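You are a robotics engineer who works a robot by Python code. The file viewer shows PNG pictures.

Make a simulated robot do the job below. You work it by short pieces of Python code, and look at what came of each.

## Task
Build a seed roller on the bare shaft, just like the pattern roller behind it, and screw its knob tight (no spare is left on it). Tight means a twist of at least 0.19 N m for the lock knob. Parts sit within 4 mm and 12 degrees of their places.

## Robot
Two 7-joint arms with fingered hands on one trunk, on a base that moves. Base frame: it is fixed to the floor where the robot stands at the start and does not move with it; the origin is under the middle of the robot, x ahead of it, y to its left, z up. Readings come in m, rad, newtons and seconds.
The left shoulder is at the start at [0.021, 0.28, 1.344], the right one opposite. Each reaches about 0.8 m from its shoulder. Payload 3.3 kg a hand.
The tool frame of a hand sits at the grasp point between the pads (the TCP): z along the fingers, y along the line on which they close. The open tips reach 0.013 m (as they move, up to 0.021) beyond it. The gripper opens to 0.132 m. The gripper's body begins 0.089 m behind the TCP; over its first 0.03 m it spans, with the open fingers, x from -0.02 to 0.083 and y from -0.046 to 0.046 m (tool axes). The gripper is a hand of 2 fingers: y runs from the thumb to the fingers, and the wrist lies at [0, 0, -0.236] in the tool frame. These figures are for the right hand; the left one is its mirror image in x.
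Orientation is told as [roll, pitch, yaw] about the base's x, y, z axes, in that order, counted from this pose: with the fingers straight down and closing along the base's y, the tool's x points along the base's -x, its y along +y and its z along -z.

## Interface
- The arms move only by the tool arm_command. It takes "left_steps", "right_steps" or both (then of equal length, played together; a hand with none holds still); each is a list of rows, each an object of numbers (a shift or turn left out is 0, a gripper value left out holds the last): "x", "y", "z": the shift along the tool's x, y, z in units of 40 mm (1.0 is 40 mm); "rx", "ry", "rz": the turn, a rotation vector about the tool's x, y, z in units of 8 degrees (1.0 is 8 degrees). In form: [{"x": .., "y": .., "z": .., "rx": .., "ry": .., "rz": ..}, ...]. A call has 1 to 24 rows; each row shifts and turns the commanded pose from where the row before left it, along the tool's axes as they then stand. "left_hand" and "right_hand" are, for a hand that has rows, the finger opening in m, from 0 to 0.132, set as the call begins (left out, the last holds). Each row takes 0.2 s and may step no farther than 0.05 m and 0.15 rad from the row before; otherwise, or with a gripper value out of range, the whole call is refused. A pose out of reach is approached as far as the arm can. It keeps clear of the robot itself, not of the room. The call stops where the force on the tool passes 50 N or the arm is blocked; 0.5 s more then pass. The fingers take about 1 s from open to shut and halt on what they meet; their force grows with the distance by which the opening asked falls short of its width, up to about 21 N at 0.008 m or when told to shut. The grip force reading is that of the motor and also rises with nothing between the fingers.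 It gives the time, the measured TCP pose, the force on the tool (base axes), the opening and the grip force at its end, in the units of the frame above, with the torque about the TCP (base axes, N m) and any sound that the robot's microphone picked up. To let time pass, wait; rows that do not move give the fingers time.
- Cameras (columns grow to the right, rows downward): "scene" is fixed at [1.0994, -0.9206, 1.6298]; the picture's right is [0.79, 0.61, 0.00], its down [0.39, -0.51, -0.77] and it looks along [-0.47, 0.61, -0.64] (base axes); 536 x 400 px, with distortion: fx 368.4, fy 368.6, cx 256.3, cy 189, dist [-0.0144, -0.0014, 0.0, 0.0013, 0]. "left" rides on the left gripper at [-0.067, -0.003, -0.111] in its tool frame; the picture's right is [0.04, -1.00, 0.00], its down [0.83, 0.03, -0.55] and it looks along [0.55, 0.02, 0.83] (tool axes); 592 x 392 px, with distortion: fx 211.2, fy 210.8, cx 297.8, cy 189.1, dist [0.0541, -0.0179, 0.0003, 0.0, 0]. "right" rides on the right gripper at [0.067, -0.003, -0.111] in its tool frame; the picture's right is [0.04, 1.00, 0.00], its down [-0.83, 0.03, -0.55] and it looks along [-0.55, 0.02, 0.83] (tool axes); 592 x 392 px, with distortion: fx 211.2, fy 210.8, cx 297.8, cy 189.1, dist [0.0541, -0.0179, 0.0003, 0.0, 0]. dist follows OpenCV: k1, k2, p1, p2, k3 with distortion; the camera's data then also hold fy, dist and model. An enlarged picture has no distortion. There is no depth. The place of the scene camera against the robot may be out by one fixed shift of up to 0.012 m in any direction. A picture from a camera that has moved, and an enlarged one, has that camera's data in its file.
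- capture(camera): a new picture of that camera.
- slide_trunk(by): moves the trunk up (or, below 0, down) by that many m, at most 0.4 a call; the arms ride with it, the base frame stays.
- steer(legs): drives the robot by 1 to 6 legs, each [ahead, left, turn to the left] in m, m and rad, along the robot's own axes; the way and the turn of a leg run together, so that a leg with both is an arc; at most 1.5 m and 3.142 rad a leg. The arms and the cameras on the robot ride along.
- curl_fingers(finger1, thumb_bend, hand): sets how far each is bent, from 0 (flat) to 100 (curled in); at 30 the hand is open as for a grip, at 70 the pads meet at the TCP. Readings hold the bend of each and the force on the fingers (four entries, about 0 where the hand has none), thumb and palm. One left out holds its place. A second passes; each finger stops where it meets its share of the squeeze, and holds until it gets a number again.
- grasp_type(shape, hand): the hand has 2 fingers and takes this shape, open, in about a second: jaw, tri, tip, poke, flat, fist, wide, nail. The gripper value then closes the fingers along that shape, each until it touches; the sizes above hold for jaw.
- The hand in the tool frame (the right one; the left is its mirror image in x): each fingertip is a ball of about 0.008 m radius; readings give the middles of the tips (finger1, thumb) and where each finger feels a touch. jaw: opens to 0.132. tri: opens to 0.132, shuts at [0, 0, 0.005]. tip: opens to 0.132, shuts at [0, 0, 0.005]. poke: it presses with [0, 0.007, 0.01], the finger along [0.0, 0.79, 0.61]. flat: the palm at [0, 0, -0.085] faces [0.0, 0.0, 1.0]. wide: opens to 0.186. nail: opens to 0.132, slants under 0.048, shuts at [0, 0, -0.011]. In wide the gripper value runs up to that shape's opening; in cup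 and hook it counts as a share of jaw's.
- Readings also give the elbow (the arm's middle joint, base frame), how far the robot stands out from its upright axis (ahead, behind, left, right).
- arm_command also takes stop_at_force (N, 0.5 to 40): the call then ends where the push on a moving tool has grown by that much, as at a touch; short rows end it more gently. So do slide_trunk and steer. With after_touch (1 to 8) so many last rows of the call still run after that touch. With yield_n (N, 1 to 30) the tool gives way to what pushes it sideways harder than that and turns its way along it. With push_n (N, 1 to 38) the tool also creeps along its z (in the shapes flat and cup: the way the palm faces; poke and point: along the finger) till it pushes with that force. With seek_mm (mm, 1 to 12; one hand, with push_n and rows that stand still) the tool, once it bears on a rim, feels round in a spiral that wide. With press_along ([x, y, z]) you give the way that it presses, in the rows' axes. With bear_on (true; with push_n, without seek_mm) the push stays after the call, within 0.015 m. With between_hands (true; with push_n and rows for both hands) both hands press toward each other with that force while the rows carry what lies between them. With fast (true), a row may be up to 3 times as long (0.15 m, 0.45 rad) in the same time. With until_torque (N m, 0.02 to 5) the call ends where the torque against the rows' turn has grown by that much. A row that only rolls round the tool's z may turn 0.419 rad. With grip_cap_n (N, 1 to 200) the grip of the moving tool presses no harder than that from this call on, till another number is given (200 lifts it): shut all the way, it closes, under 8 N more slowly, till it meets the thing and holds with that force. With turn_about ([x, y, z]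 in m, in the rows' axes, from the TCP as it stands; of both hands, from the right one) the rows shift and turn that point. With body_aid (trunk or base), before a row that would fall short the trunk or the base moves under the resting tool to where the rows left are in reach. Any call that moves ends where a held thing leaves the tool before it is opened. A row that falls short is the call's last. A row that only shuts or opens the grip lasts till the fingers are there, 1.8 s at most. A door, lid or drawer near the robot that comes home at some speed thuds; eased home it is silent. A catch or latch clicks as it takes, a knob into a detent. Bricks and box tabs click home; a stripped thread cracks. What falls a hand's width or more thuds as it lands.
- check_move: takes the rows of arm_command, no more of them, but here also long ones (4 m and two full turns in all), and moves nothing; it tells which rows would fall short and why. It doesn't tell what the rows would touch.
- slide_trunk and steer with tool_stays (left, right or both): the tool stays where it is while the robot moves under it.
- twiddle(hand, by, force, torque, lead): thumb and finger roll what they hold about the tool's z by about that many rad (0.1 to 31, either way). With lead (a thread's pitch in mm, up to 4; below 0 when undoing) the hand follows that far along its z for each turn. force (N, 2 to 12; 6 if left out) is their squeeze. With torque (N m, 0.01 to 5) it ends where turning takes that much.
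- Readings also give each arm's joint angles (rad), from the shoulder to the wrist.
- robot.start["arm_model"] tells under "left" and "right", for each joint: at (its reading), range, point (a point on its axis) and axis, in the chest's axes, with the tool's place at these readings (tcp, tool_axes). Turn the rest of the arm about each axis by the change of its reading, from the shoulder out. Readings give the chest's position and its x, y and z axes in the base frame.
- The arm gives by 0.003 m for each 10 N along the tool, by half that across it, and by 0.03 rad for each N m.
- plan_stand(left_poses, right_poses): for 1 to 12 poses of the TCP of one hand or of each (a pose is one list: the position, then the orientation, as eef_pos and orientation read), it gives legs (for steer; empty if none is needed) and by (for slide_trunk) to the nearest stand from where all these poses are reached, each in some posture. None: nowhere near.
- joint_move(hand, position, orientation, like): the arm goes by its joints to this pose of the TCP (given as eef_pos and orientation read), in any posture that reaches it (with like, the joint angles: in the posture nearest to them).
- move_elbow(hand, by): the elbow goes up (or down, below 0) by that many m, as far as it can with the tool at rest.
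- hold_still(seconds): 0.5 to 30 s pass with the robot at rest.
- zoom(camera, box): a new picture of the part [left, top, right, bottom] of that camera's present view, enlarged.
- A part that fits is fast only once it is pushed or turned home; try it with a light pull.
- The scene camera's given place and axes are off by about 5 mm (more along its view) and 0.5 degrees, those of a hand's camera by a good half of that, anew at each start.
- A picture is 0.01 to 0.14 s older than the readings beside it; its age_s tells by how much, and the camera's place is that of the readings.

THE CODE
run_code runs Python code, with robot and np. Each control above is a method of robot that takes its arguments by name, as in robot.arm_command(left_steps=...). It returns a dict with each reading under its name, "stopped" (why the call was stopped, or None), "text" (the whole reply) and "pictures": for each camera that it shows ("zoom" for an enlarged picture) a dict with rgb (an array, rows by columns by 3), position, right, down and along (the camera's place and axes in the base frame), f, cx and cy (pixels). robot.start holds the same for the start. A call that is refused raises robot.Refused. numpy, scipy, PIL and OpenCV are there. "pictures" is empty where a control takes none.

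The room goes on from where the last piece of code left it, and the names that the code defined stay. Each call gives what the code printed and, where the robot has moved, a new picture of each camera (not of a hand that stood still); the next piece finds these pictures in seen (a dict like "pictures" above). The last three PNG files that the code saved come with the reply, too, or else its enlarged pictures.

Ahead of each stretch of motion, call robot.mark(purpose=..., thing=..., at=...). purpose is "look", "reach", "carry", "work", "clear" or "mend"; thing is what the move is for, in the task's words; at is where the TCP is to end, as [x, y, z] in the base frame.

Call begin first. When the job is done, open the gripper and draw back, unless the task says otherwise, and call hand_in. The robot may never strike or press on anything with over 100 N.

Request:
begin()

```text
The code runs in /workdir/runs/start0.
time: 0.0
left_eef_pos: [0.3425, 0.0504, 1.2382]
left_orientation: [0.003, 0.002, -0.001]
left_ft_force: [0.0, -0.4, 0.8]
left_moment: [0.06, -0.01, -0.01]
left_gripper_width: 0.1316
left_grip_force: 0.1
left_shape: jaw
left_bend: [30.0, 30.0]
left_finger forces: [0.0, 0.0, 0.0, 0.0, 0.0, 0.0]
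left_fingertips: [[0.0005, 0.073, 0.0044], [-0.0003, -0.0752, 0.0051]]
left_joint angles: [2.494, -0.058, -2.044, 1.611, -0.979, 0.894, -1.421]
left_elbow: [0.2047, 0.2391, 1.5672]
right_eef_pos: [0.2111, -0.1919, 1.2728]
right_orientation: [0.004, -0.002, -0.001]
right_ft_force: [-1.1, -0.5, 0.2]
right_moment: [-0.03, 0.03, 0.0]
right_gripper_width: 0.1319
right_grip_force: 0.0
right_shape: jaw
right_bend: [30.0, 30.0]
right_finger forces: [0.0, 0.1, 0.1, 0.1, 0.0, 0.1]
right_fingertips: [[-0.0004, 0.0742, 0.0044], [-0.0001, -0.0741, 0.0052]]
right_joint angles: [2.567, 0.567, -1.56, 2.36, -1.25, 0.96, 1.967]
right_elbow: [0.166, -0.4149, 1.5631]
trunk travel left (down, up): [-0.625, 0.136]
robot x, y, heading: [-0.0044, 0.002, 0.001]
stands out: [0.434, 0.28, 0.338, 0.471]
chest position: [0.0036, -0.0012, 1.3427]
chest axes: [[1.0, 0.0, -0.006], [0.0, 1.0, 0.001], [0.006, -0.001, 1.0]]
at 0 s; pictures: scene, right, left
```

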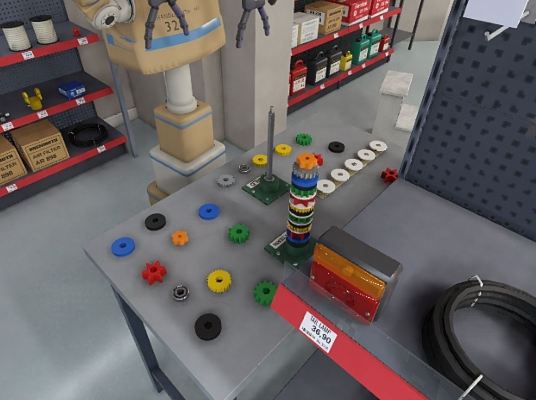

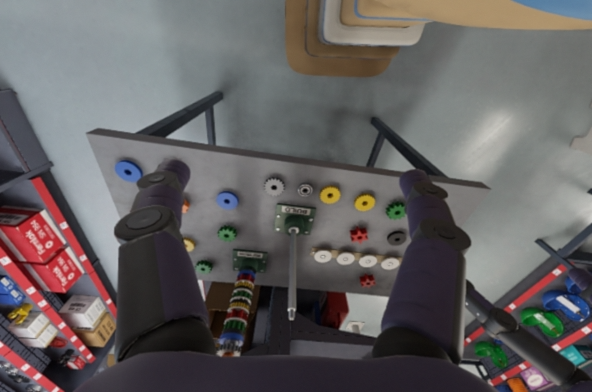

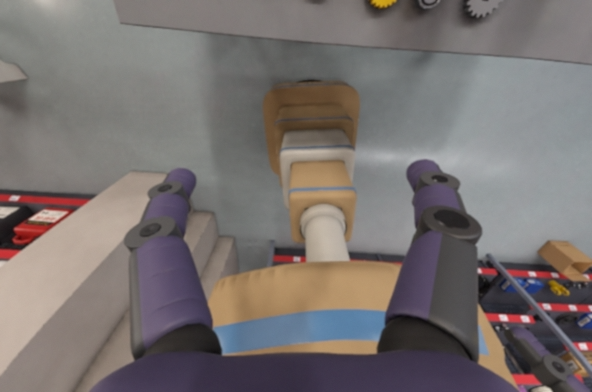

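```python
import os, json
print(os.getcwd())
from PIL import Image
print(robot.start.keys())
for k,v in robot.start['pictures'].items():
    print(k,{a:(b if a!='rgb' else b.shape) for a,b in v.items()})
print(robot.start['arm_model'])
def save(p,name,s=1):
    im=Image.fromarray(np.asarray(p['rgb']).astype('uint8'))
    if s!=1: im=im.resize((int(im.width*s),int(im.height*s)),Image.LANCZOS)
    im.save(name)
Z={}
r=robot.zoom(camera='scene',box=[250,140,370,280]); print(r['text']); print({a:(b if a!='rgb' else b.shape) for a,b in r['pictures']['zoom'].items()}); Z['pat']=r['pictures']['zoom']
r=robot.zoom(camera='scene',box=[200,95,410,250]); Z['far']=r['pictures']['zoom']
r=robot.zoom(camera='scene',box=[90,190,300,350]); Z['near']=r['pictures']['zoom']
```

```text
/workdir/runs/start0
dict_keys(['stopped', 'text', 'time', 'left_eef_pos', 'left_orientation', 'left_ft_force', 'left_moment', 'left_gripper_width', 'left_grip_force', 'left_shape', 'left_bend', 'left_finger forces', 'left_fingertips', 'left_joint angles', 'left_elbow', 'right_eef_pos', 'right_orientation', 'right_ft_force', 'right_moment', 'right_gripper_width', 'right_grip_force', 'right_shape', 'right_bend', 'right_finger forces', 'right_fingertips', 'right_joint angles', 'right_elbow', 'trunk travel left (down, up)', 'robot x, y, heading', 'stands out', 'chest position', 'chest axes', 'pictures', 'arm_model'])
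scene {'position': array([ 1.0994, -0.9206,  1.6298]), 'right': array([0.7924, 0.61  , 0.    ]), 'down': array([ 0.3916, -0.5087, -0.7667]), 'along': array([-0.4677,  0.6075, -0.642 ]), 'f': 368.4, 'cx': 256.3, 'cy': 189.0, 'fy': 368.6, 'dist': array([-0.0144, -0.0014,  0.    ,  0.0013,  0.    ]), 'model': 'radial', 'age_s': 0.043, 'rgb': (400, 536, 3)}
right {'position': array([ 0.1423, -0.1948,  1.3825]), 'right': array([-0.0398,  0.9992,  0.002 ]), 'down': array([0.8323, 0.032 , 0.5533]), 'along': array([ 0.5528,  0.0238, -0.8329]), 'f': 211.2, 'cx': 297.8, 'cy': 189.1, 'fy': 210.8, 'dist': array([ 0.0541, -0.0179,  0.0003,  0.    ,  0.    ]), 'model': 'radial', 'age_s': 0.04, 'rgb': (392, 592, 3)}
left {'position': array([0.4091, 0.0463, 1.3465]), 'right': array([-0.0408, -0.9992, -0.0015]), 'down': array([-0.8326,  0.0331,  0.5529]), 'along': array([-0.5523,  0.0238, -0.8333]), 'f': 211.2, 'cx': 297.8, 'cy': 189.1, 'fy': 210.8, 'dist': array([ 0.0541, -0.0179,  0.0003,  0.    ,  0.    ]), 'model': 'radial', 'age_s': 0.018, 'rgb': (392, 592, 3)}
{'left': {'at': [2.49408, -0.05794, -2.04378, 1.61076, -0.97913, 0.89448, -1.42105], 'range': [[-1.15192, 2.96706], [-0.40143, 2.56563], [-2.56563, 2.56563], [0.03491, 2.51327], [-1.46608, 1.46608], [-2.00713, 2.00713], [-3.00197, 3.00197]], 'point': [[0.0163, 0.2155, 0.0007], [0.0163, 0.2815, 0.0007], [0.0687, 0.2766, 0.0704], [0.2005, 0.2397, 0.2241], [0.279, 0.0617, 0.1778], [0.3339, 0.0534, 0.134], [0.3343, 0.0533, 0.079]], 'axis': [[0.0, -1.0, 0.001], [-0.7992, 0.0006, 0.6011], [-0.6001, 0.0572, -0.7979], [0.7273, 0.4543, -0.5144], [-0.6129, 0.0927, -0.7847], [0.1493, 0.9888, 0.0002], [-0.0077, 0.001, 1.0]], 'slides': [False, False, False, False, False, False, False], 'tcp': [0.3357, 0.0531, -0.1024], 'tool_axes': [[-1.0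, 0.0001, -0.0077], [0.0001, 1.0, -0.001], [0.0077, -0.001, -1.0]]}, 'right': {'at': [2.56738, 0.56758, -1.5605, 2.35969, -1.24913, 0.96045, 1.96716], 'range': [[-1.15192, 2.96706], [-0.40143, 2.56563], [-2.56563, 2.56563], [0.03491, 2.51327], [-1.46608, 1.46608], [-2.00713, 2.00713], [-3.00197, 3.00197]], 'point': [[0.0163, -0.2128, 0.0012], [0.0163, -0.2789, 0.0012], [0.0561, -0.3258, 0.0632], [0.1571, -0.4113, 0.2208], [0.1471, -0.212, 0.2082], [0.201, -0.1896, 0.1681], [0.2015, -0.1895, 0.1131]], 'axis': [[0.0, -1.0, 0.001], [0.8411, -0.0005, -0.5408], [0.456, -0.5369, 0.7098], [-0.8441, -0.0082, 0.5361], [0.5215, 0.2202, 0.8244], [-0.3853, 0.9228, -0.0028], [0.0091, 0.0007, -1.0]], 'slides': [False, False, False, False, False, False, False], 'tcp': [0.2031, -0.1894, -0.0682], 'tool_axes': [[-1.0, 0.0008, -0.0091], [0.0008, 1.0, 0.0008], [0.0091, 0.0007, -1.0]]}}
2.82 times; it has an f, cx and cy of its own
{'position': array([ 1.0994, -0.9206,  1.6298]), 'right': array([0.7924, 0.61  , 0.    ]), 'down': array([ 0.3916, -0.5087, -0.7667]), 'along': array([-0.4677,  0.6075, -0.642 ]), 'f': 1040.0, 'cx': 116.1, 'cy': 138.4, 'age_s': 0.043, 'rgb': (396, 536, 3)}
at 0 s; pictures: 002_zoom.png, 003_zoom.png, 004_zoom.png
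```

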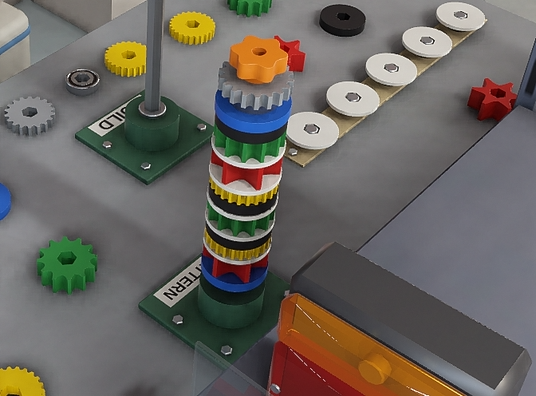

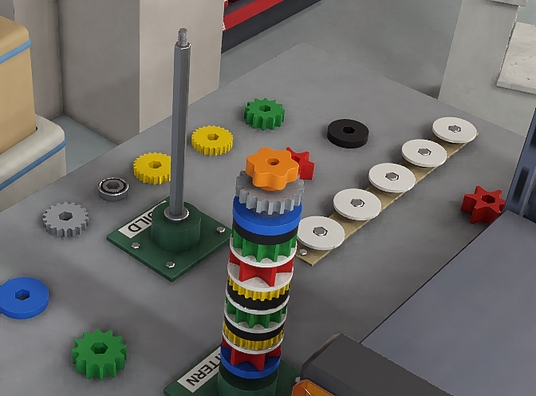

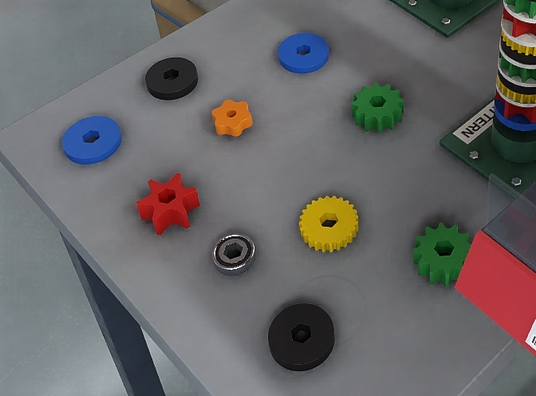

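```python
def zoom(cam,box,name=None,s=1):
    r=robot.zoom(camera=cam,box=box); p=r['pictures']['zoom']
    if name: save(p,name,s)
    return p
Z['p1']=zoom('scene',[262,146,350,212],'p1.png',2)
Z['p2']=zoom('scene',[258,196,346,262],'p2.png',2)
Z['p3']=zoom('right',[190,245,320,365],'p3.png',2)
```

```text
at 0 s; pictures: p1.png, p2.png, p3.png
```

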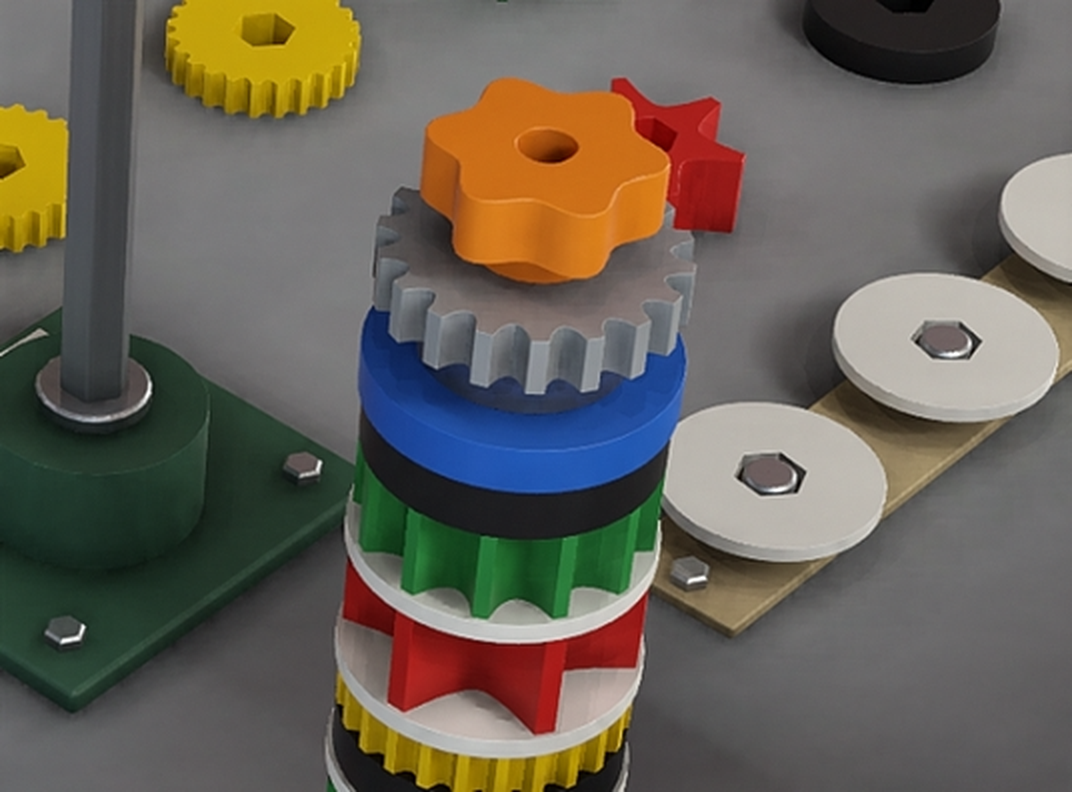

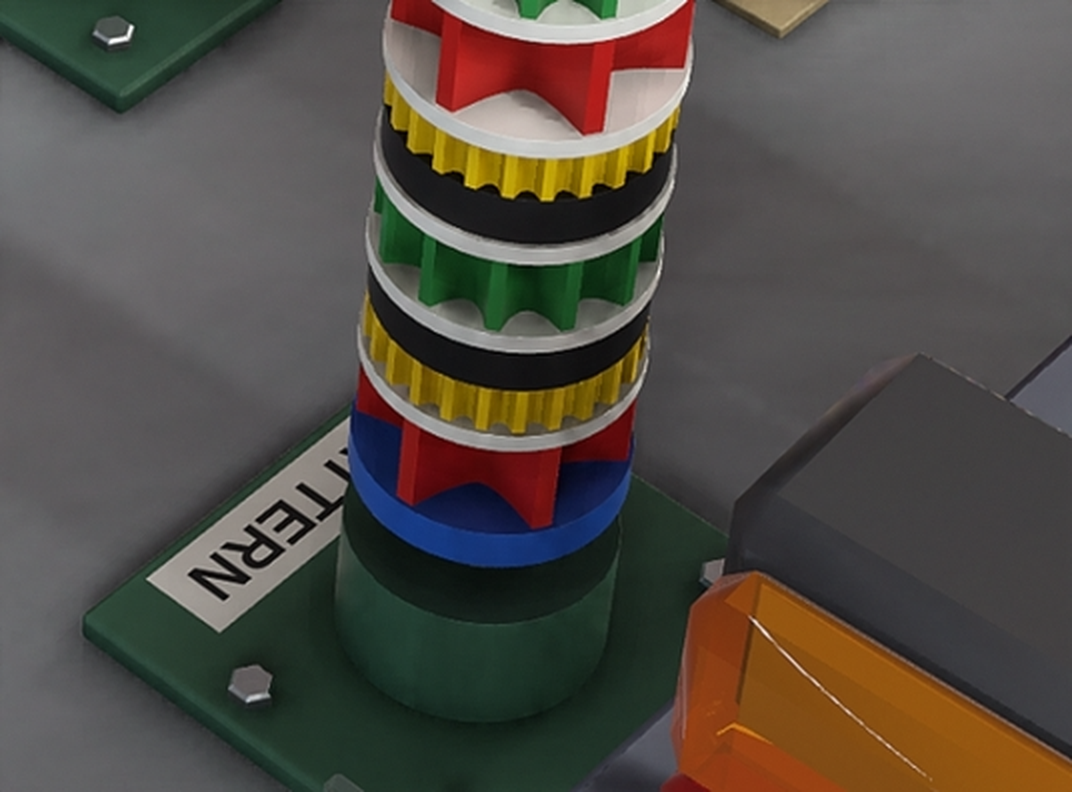

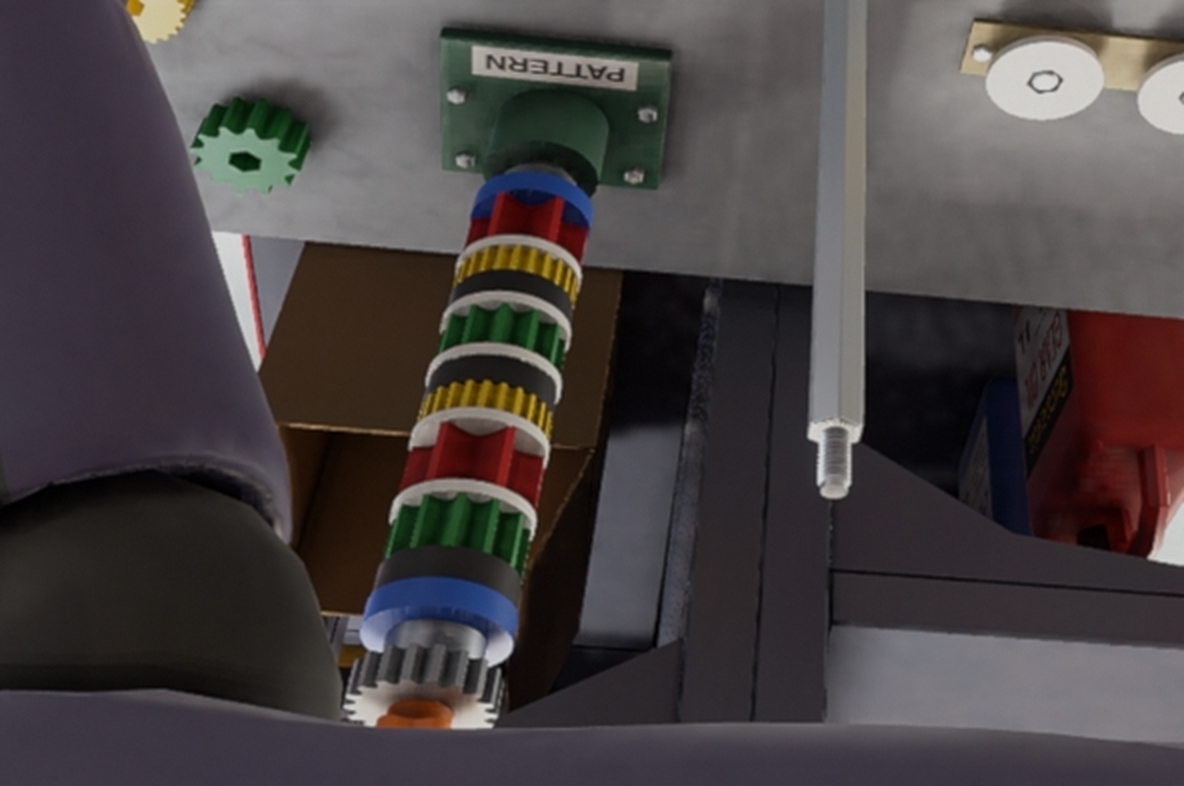

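```python
Z['p4']=zoom('right',[205,250,295,310],'p4.png',2)
Z['p5']=zoom('right',[185,300,275,360],'p5.png',2)
Z['p6']=zoom('right',[250,170,410,300],'p6.png',2)
```

```text
at 0 s; pictures: p4.png, p5.png, p6.png
```

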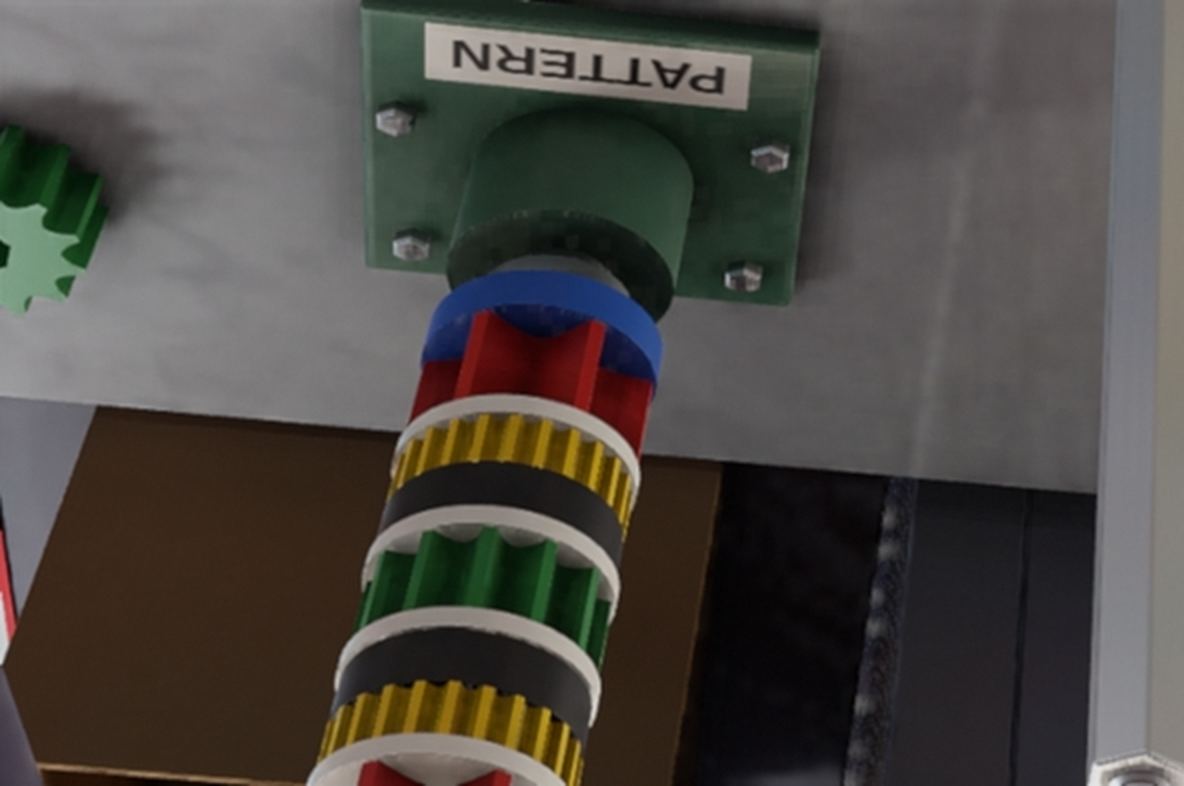

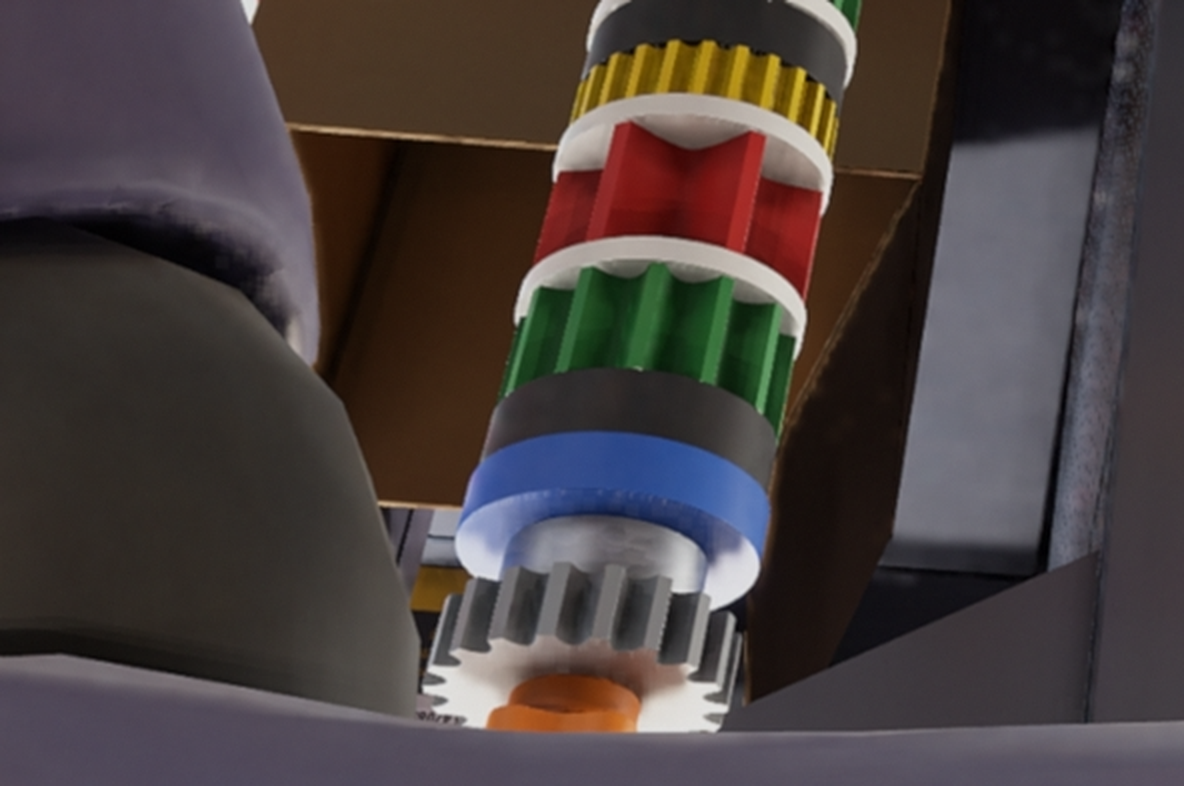

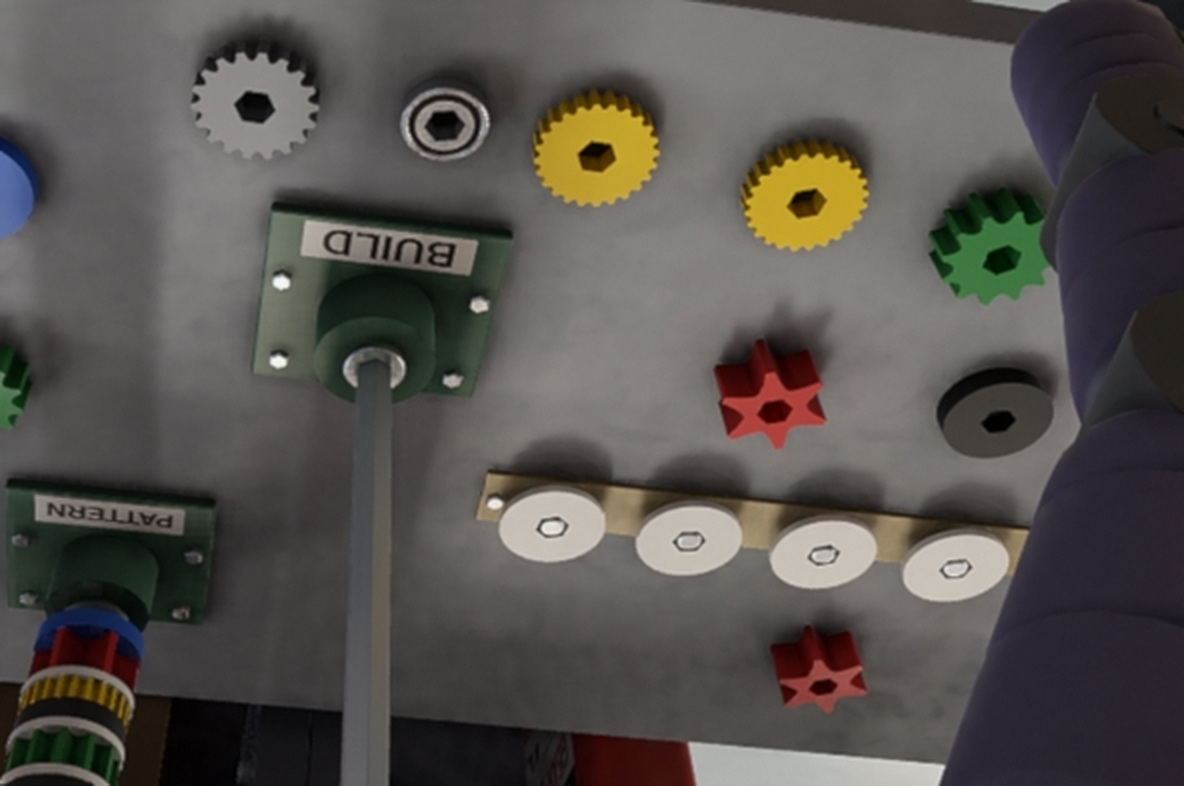

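```python
Z['s1']=zoom('scene',[105,200,195,267],'s1.png',2)
Z['s2']=zoom('scene',[135,255,235,345],'s2.png',2)
Z['s3']=zoom('scene',[190,195,280,310],'s3.png',2)
```

```text
at 0 s; pictures: s1.png, s2.png, s3.png
```

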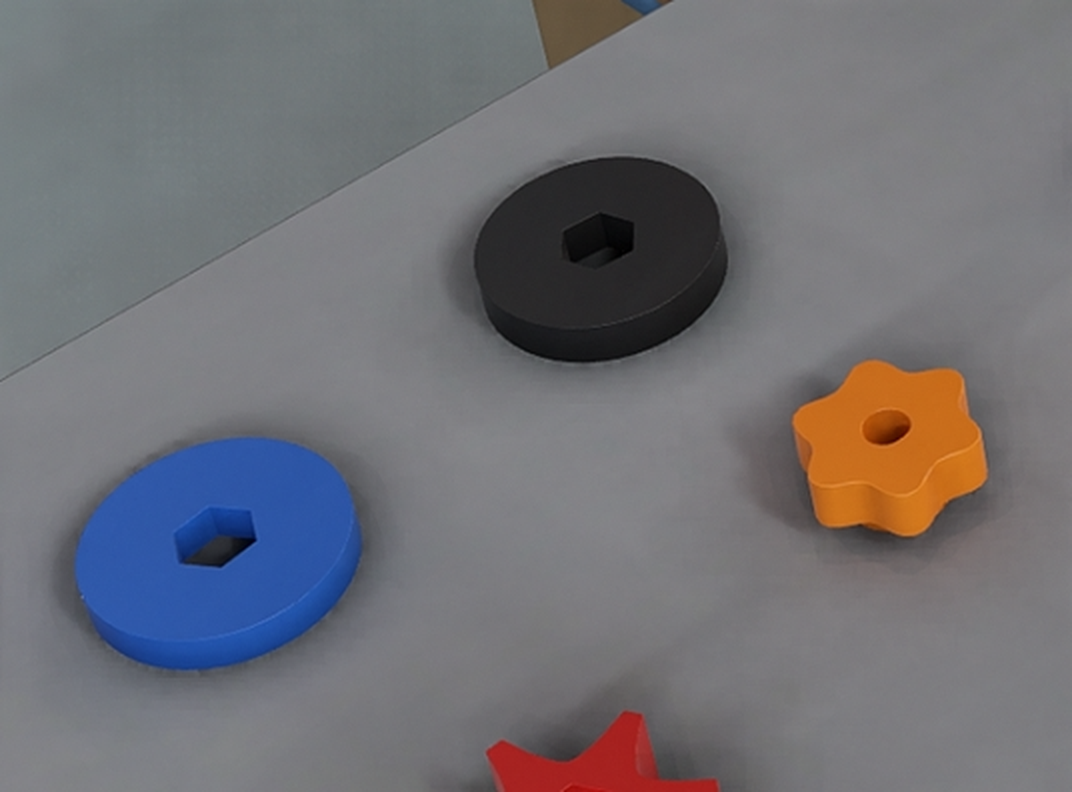

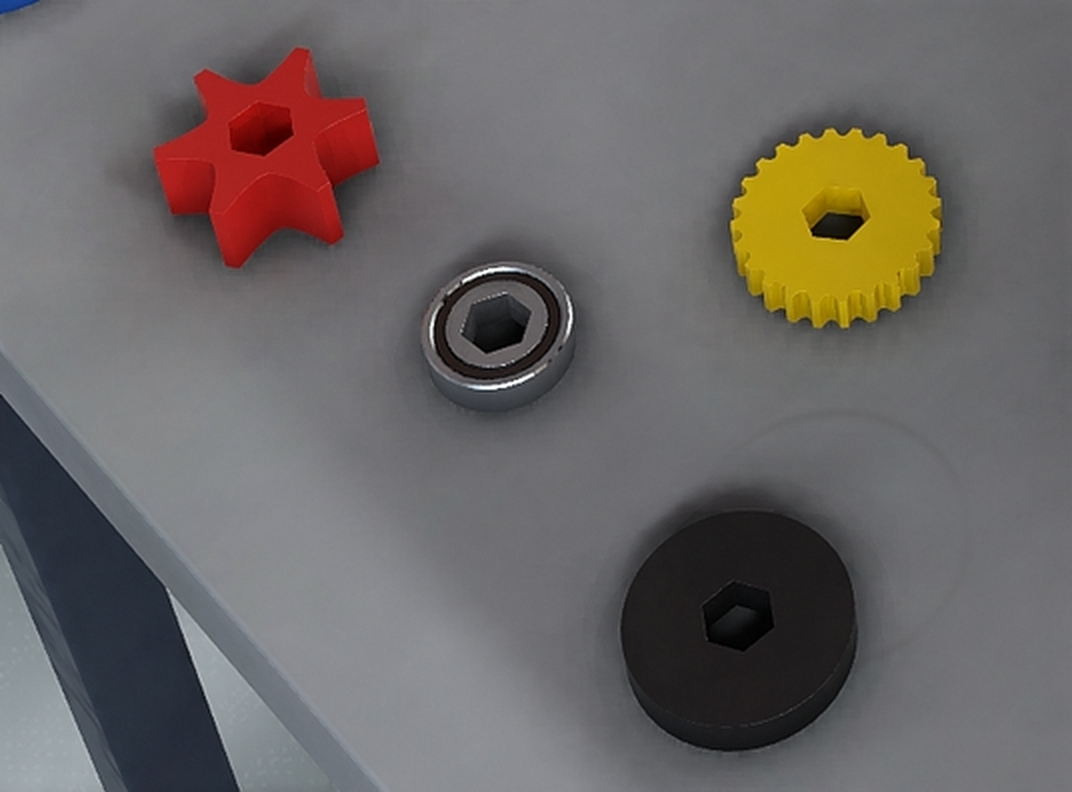

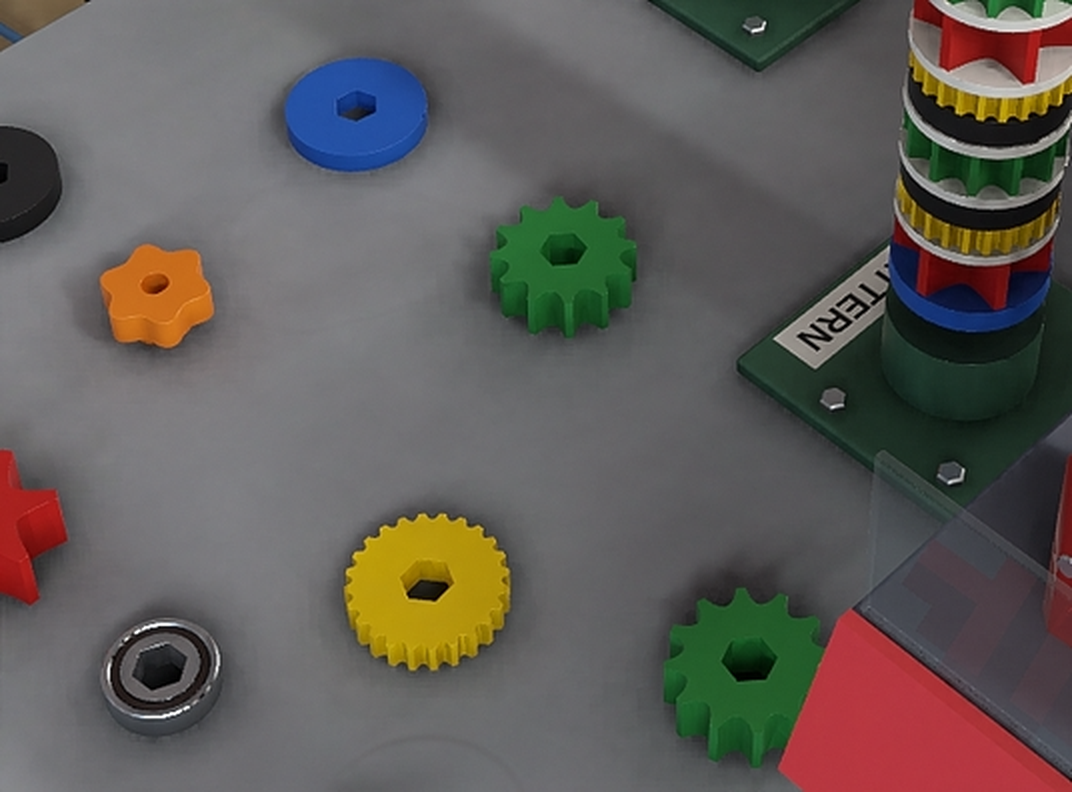

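```python
Z['s4']=zoom('scene',[212,140,302,207],'s4.png',2)
Z['s5']=zoom('scene',[240,98,330,165],'s5.png',2)
Z['s6']=zoom('scene',[312,132,402,199],'s6.png',2)
```

```text
at 0 s; pictures: s4.png, s5.png, s6.png
```

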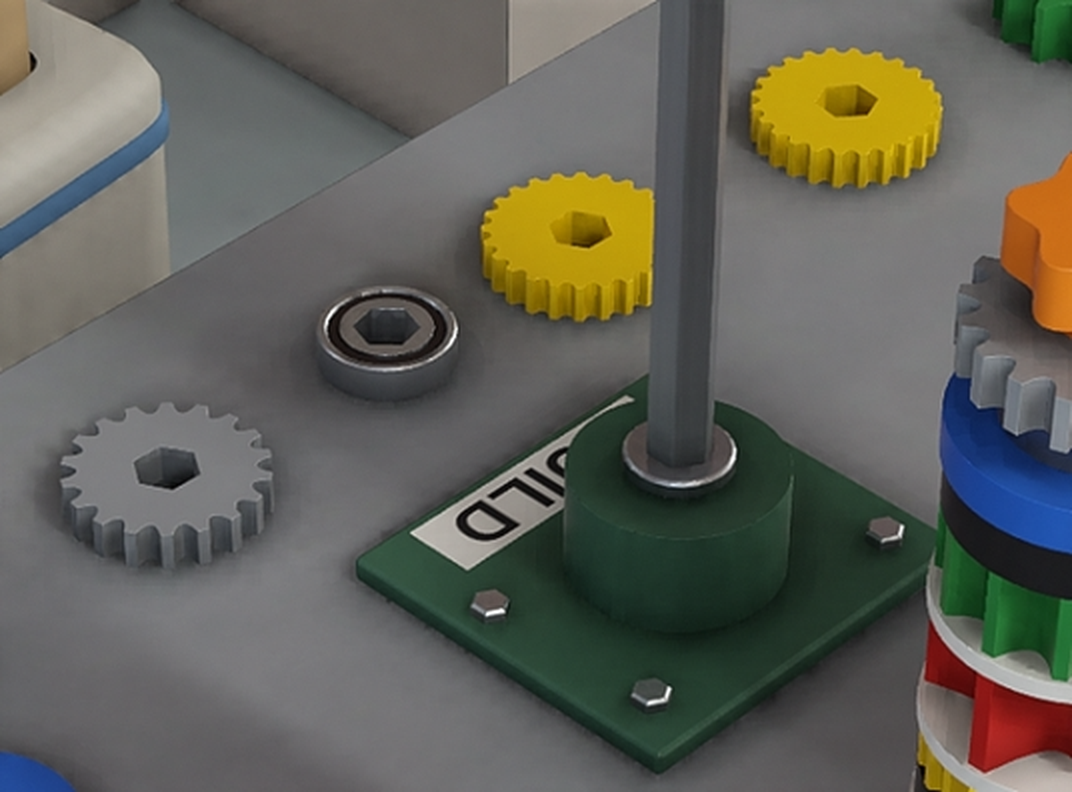

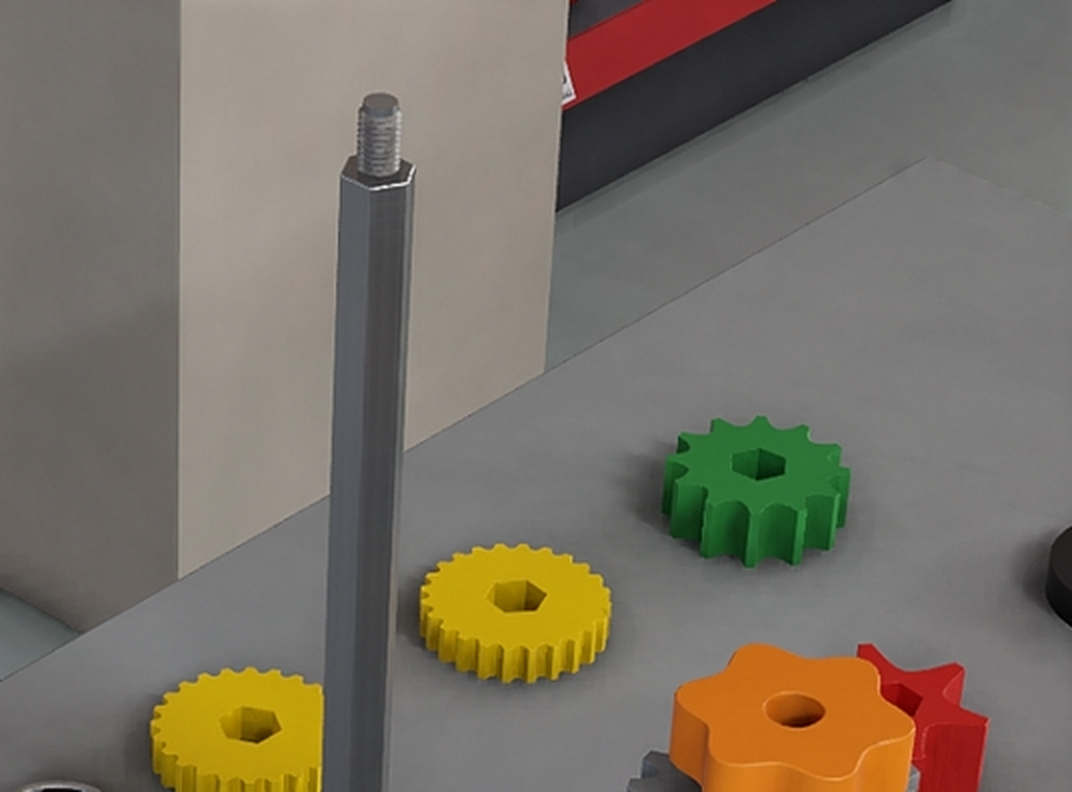

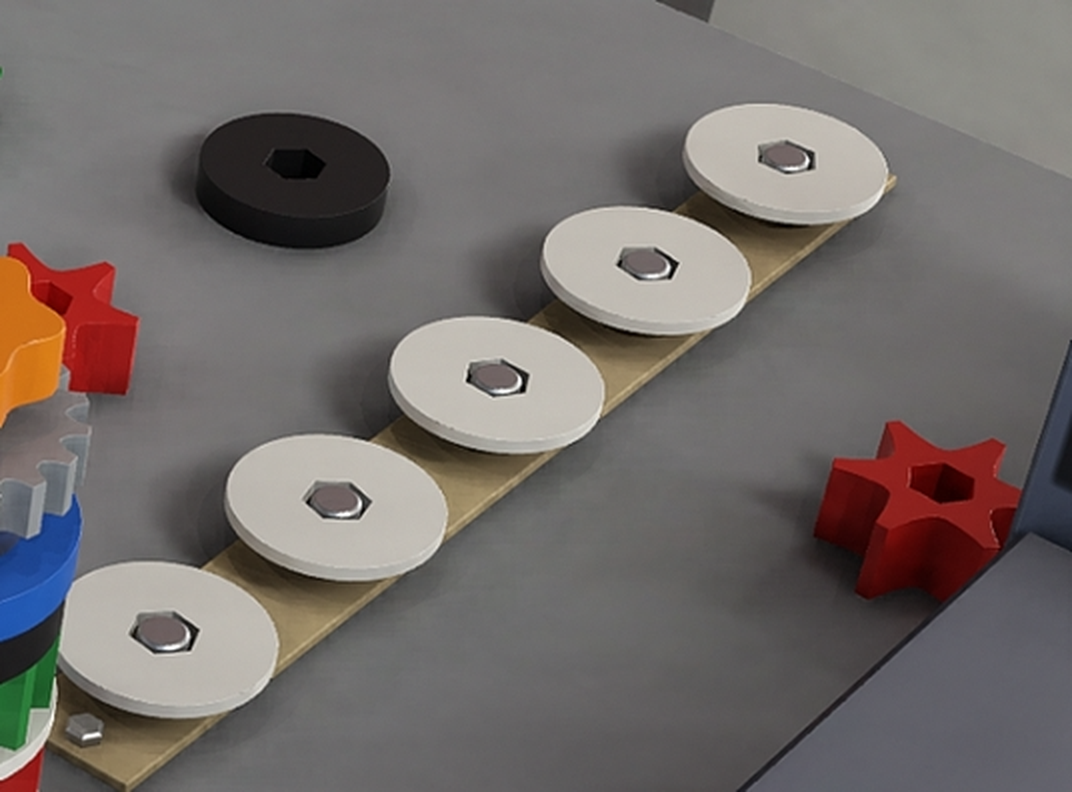

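```python
import cv2, pickle
from scipy.spatial.transform import Rotation as Rot
from scipy.optimize import least_squares
np.set_printoptions(precision=4,suppress=True,linewidth=160)
def camR(p):
    M=np.array([p['right'],p['down'],p['along']]).T
    U,_,Vt=np.linalg.svd(M); return U@Vt
def ray(p,u,v,s=1):
    u=(u+.5)/s-.5; v=(v+.5)/s-.5
    if 'dist' in p and p['dist'] is not None:
        K=np.array([[p['f'],0,p['cx']],[0,p.get('fy',p['f']),p['cy']],[0,0,1]])
        x,y=cv2.undistortPoints(np.array([[[u,v]]],float),K,np.array(p['dist']))[0,0]
    else:
        x=(u-p['cx'])/p['f']; y=(v-p['cy'])/p['f']
    d=camR(p)@np.array([x,y,1]); return np.array(p['position']),d/np.linalg.norm(d)
def proj(p,X,s=1):
    X=np.atleast_2d(X); c=(X-np.array(p['position']))@camR(p)
    x=c[:,0]/c[:,2]; y=c[:,1]/c[:,2]
    if 'dist' in p and p['dist'] is not None:
        k1,k2,p1,p2,k3=p['dist']; r2=x*x+y*y; g=1+k1*r2+k2*r2**2+k3*r2**3
        x,y=x*g+2*p1*x*y+p2*(r2+2*x*x), y*g+p1*(r2+2*y*y)+2*p2*x*y
    uv=np.c_[x*p['f']+p['cx'],y*p.get('fy',p['f'])+p['cy']]
    return (uv+.5)*s-.5
def tri(rs):
    A=np.zeros((3,3));b=np.zeros(3)
    for o,d in rs:
        M=np.eye(3)-np.outer(d,d);A+=M;b+=M@o
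    X=np.linalg.solve(A,b)
    return X,[np.linalg.norm(np.cross(X-o,d)) for o,d in rs]
def onz(p,u,v,z,s=1):
    o,d=ray(p,u,v,s); return o+d*(z-o[2])/d[2]
pairs={'gear':(('p6',254,106),('s4',167,468)),'brgL':(('p6',444,124),('s4',387,326)),'yel1':(('p6',597,156),('s4',581,229)),'yel2':(('p6',806,202),('s4',847,101)),
'grnL':(('p6',1001,260),('s5',758,464)),'blkL':(('p6',996,422),('s6',294,163)),'w1':(('p6',552,526),('s6',163,632)),'w2':(('p6',689,541),('s6',336,500)),'w3':(('p6',823,555),('s6',497,378)),'w4':(('p6',956,568),('s6',647,263)),'redF':(('p6',822,686),('s6',939,483)),
'stud':(('p3',834,490),('s5',380,101)),'collar':(('p6',374,368),('s4',680,452)),'grnF':(('p3',244,161),('s3',749,660)),'platecorner':(('p6',252,370),('s4',660,758)),'platecorner2':(('p6',272,207),('s4',357,560))}
for k,(a,b) in pairs.items():
    print(k,*tri([ray(Z[a[0]],a[1],a[2],2),ray(Z[b[0]],b[1],b[2],2)]))
for k in Z: print(k,Z[k]['f'],Z[k]['cx'],Z[k]['cy'],Z[k]['along'])
```

```text
gear [ 0.4599 -0.248   0.8971] [np.float64(0.0016877823785285719), np.float64(0.0016877823785284298)]
brgL [ 0.4664 -0.1619  0.8973] [np.float64(0.0013924589358335652), np.float64(0.0013924589358336517)]
yel1 [ 0.4812 -0.0906  0.8973] [np.float64(0.0015767013826469888), np.float64(0.001576701382646984)]
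yel2 [0.5043 0.0118 0.8971] [np.float64(0.0012916729621345333), np.float64(0.0012916729621346257)]
grnL [0.5289 0.1089 0.9055] [np.float64(0.001494542564891417), np.float64(0.0014945425648914558)]
blkL [0.6463 0.1444 0.8975] [np.float64(0.0019398390322895344), np.float64(0.0019398390322892805)]
w1 [ 0.7306 -0.0864  0.9044] [np.float64(0.002487179997961706), np.float64(0.002487179997961747)]
w2 [ 0.7399 -0.0075  0.9047] [np.float64(0.0026676169986179967), np.float64(0.002667616998618034)]
w3 [0.7492 0.0714 0.9047] [np.float64(0.0026717601162735654), np.float64(0.002671760116273598)]
w4 [0.7582 0.1511 0.9045] [np.float64(0.0026424836139814765), np.float64(0.0026424836139813854)]
redF [0.8688 0.0959 0.9088] [np.float64(0.003190528854946986), np.float64(0.0031905288549470066)]
stud [ 0.5891 -0.1897  1.1708] [np.float64(0.0009486801831891233), np.float64(0.0009486801831891914)]
collar [ 0.5886 -0.19    0.9287] [np.float64(0.0018002441770334707), np.float64(0.0018002441770335424)]
grnF [ 0.813  -0.5077  0.9034] [np.float64(0.0030756211821575154), np.float64(0.0030756211821573484)]
platecorner [ 0.6302 -0.2538  0.8902] [np.float64(0.0020850007908676032), np.float64(0.0020850007908674775)]
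platecorner2 [ 0.521  -0.2414  0.8915] [np.float64(0.0018452399647153283), np.float64(0.001845239964715376)]
pat 1040.0 116.1 138.4 [-0.4677  0.6075 -0.642 ]
far 938.6 143.6 239.9 [-0.4677  0.6075 -0.642 ]
near 904.8 420.2 -2.7 [-0.4677  0.6075 -0.642 ]
p1 2208.1 -30.0 257.6 [-0.4677  0.6075 -0.642 ]
p2 2208.1 -5.8 -42.1 [-0.4677  0.6075 -0.642 ]
p3 713.7 437.9 -186.4 [ 0.5528  0.0238 -0.8329]
p4 1404.2 609.5 -400.3 [ 0.5528  0.0238 -0.8329]
p5 1420.6 741.0 -729.0 [ 0.5528  0.0238 -0.8329]
p6 644.5 199.7 58.2 [ 0.5528  0.0238 -0.8329]
s1 2165.6 895.1 -64.7 [-0.4677  0.6075 -0.642 ]
s2 1606.1 580.6 -287.9 [-0.4677  0.6075 -0.642 ]
s3 1263.9 341.4 -20.6 [-0.4677  0.6075 -0.642 ]
s4 2174.0 264.1 289.4 [-0.4677  0.6075 -0.642 ]
s5 2171.2 98.9 536.8 [-0.4677  0.6075 -0.642 ]
s6 2171.2 -326.0 336.4 [-0.4677  0.6075 -0.642 ]
at 0 s; pictures: none, as the robot has not moved
```

```python
S0=robot.start['pictures']['scene']; R0=robot.start['pictures']['right']; L0=robot.start['pictures']['left']
pp={'gear':('s4',167,468,.897),'brgL':('s4',387,326,.897),'yel1':('s4',581,229,.897),'yel2':('s4',847,101,.897),'grnL':('s5',758,464,.905),'blkL':('s6',294,163,.897),
'w1':('s6',163,632,.9045),'w2':('s6',336,500,.9045),'w3':('s6',497,378,.9045),'w4':('s6',647,263,.9045),'w5':('s6',786,157,.9045),'redF':('s6',939,483,.909),'redL':('s6',47,296,.909),
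'blu2':('s1',216,537,.895),'blkR':('s1',598,240,.897),'knob':('s1',886,426,.909),'redR':('s2',261,129,.909),'brgR':('s2',496,323,.897),'yelR':('s2',836,213,.897),'blkF':('s2',738,616,.897),
'blu1':('s3',356,105,.895),'grnR':('s3',563,249,.905),'grnF':('s3',749,660,.905)}
P0={k:onz(Z[a],u,v,z,2) for k,(a,u,v,z) in pp.items()}
for k,v in P0.items(): print(k,v)
def zoom_at(cam,p,X,w=None):
    H,W=p['rgb'].shape[:2]
    u,v=proj(p,X)[0]
    w=w or W/6.0; h=w*H/W
    l=min(max(u-w/2,0),W-w); t=min(max(v-h/2,0),H-h)
    return zoom(cam,[float(l),float(t),float(l+w),float(t+h)])
def rect(p,C,half=0.035,n=350,Rm=np.eye(3)):
    # top view: image right = +x, image up = +y
    g=(np.arange(n)+.5)/n*2*half-half
    xx,yy=np.meshgrid(g,-g)
    X=np.c_[xx.ravel(),yy.ravel(),np.zeros(n*n)]@Rm.T+C
    uv=proj(p,X).astype(np.float32).reshape(n,n,2)
    return cv2.remap(np.ascontiguousarray(p['rgb']).astype(np.uint8),uv[...,0],uv[...,1],cv2.INTER_CUBIC)
def sheet(ims,cols,name,labels=None):
    h,w=ims[0].shape[:2]; rows=(len(ims)+cols-1)//cols
    out=np.zeros((rows*h,cols*w,3),np.uint8)
    for i,im in enumerate(ims):
        im=im.copy()
        if labels: cv2.putText(im,labels[i],(4,16),cv2.FONT_HERSHEY_SIMPLEX,.55,(255,0,255),2)
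        out[i//cols*h:(i//cols+1)*h,i%cols*w:(i%cols+1)*w]=im
    Image.fromarray(out).save(name)
ZS={k:zoom_at('scene',S0,X) for k,X in P0.items()}
ZR={k:zoom_at('right',R0,X) for k,X in P0.items()}
ks=list(P0)
sheet([rect(ZS[k],P0[k]) for k in ks[:12]],4,'a.png',ks[:12])
sheet([rect(ZS[k],P0[k]) for k in ks[12:]],4,'b.png',ks[12:])
sheet([rect(ZR[k],P0[k],n=280) for k in ks],6,'c.png',ks)
```

```text
gear [ 0.4593 -0.2497  0.897 ]
brgL [ 0.466  -0.1633  0.897 ]
yel1 [ 0.4809 -0.0923  0.897 ]
yel2 [0.5044 0.01   0.897 ]
grnL [0.5288 0.1072 0.905 ]
blkL [0.6464 0.1418 0.897 ]
w1 [ 0.7305 -0.0901  0.9045]
w2 [ 0.7398 -0.0112  0.9045]
w3 [0.7493 0.0673 0.9045]
w4 [0.7584 0.1466 0.9045]
w5 [0.7677 0.2249 0.9045]
redF [0.8688 0.0903 0.909 ]
redL [0.6305 0.0188 0.909 ]
blu2 [ 0.4268 -0.6232  0.895 ]
blkR [ 0.4233 -0.5101  0.897 ]
knob [ 0.5317 -0.5166  0.909 ]
redR [ 0.562  -0.6315  0.909 ]
brgR [ 0.6524 -0.6307  0.897 ]
yelR [ 0.7005 -0.5491  0.897 ]
blkF [ 0.7616 -0.6529  0.897 ]
blu1 [ 0.5129 -0.386   0.895 ]
grnR [ 0.6421 -0.404   0.905 ]
grnF [ 0.8122 -0.5115  0.905 ]
at 0 s; pictures: a.png, b.png, c.png
```

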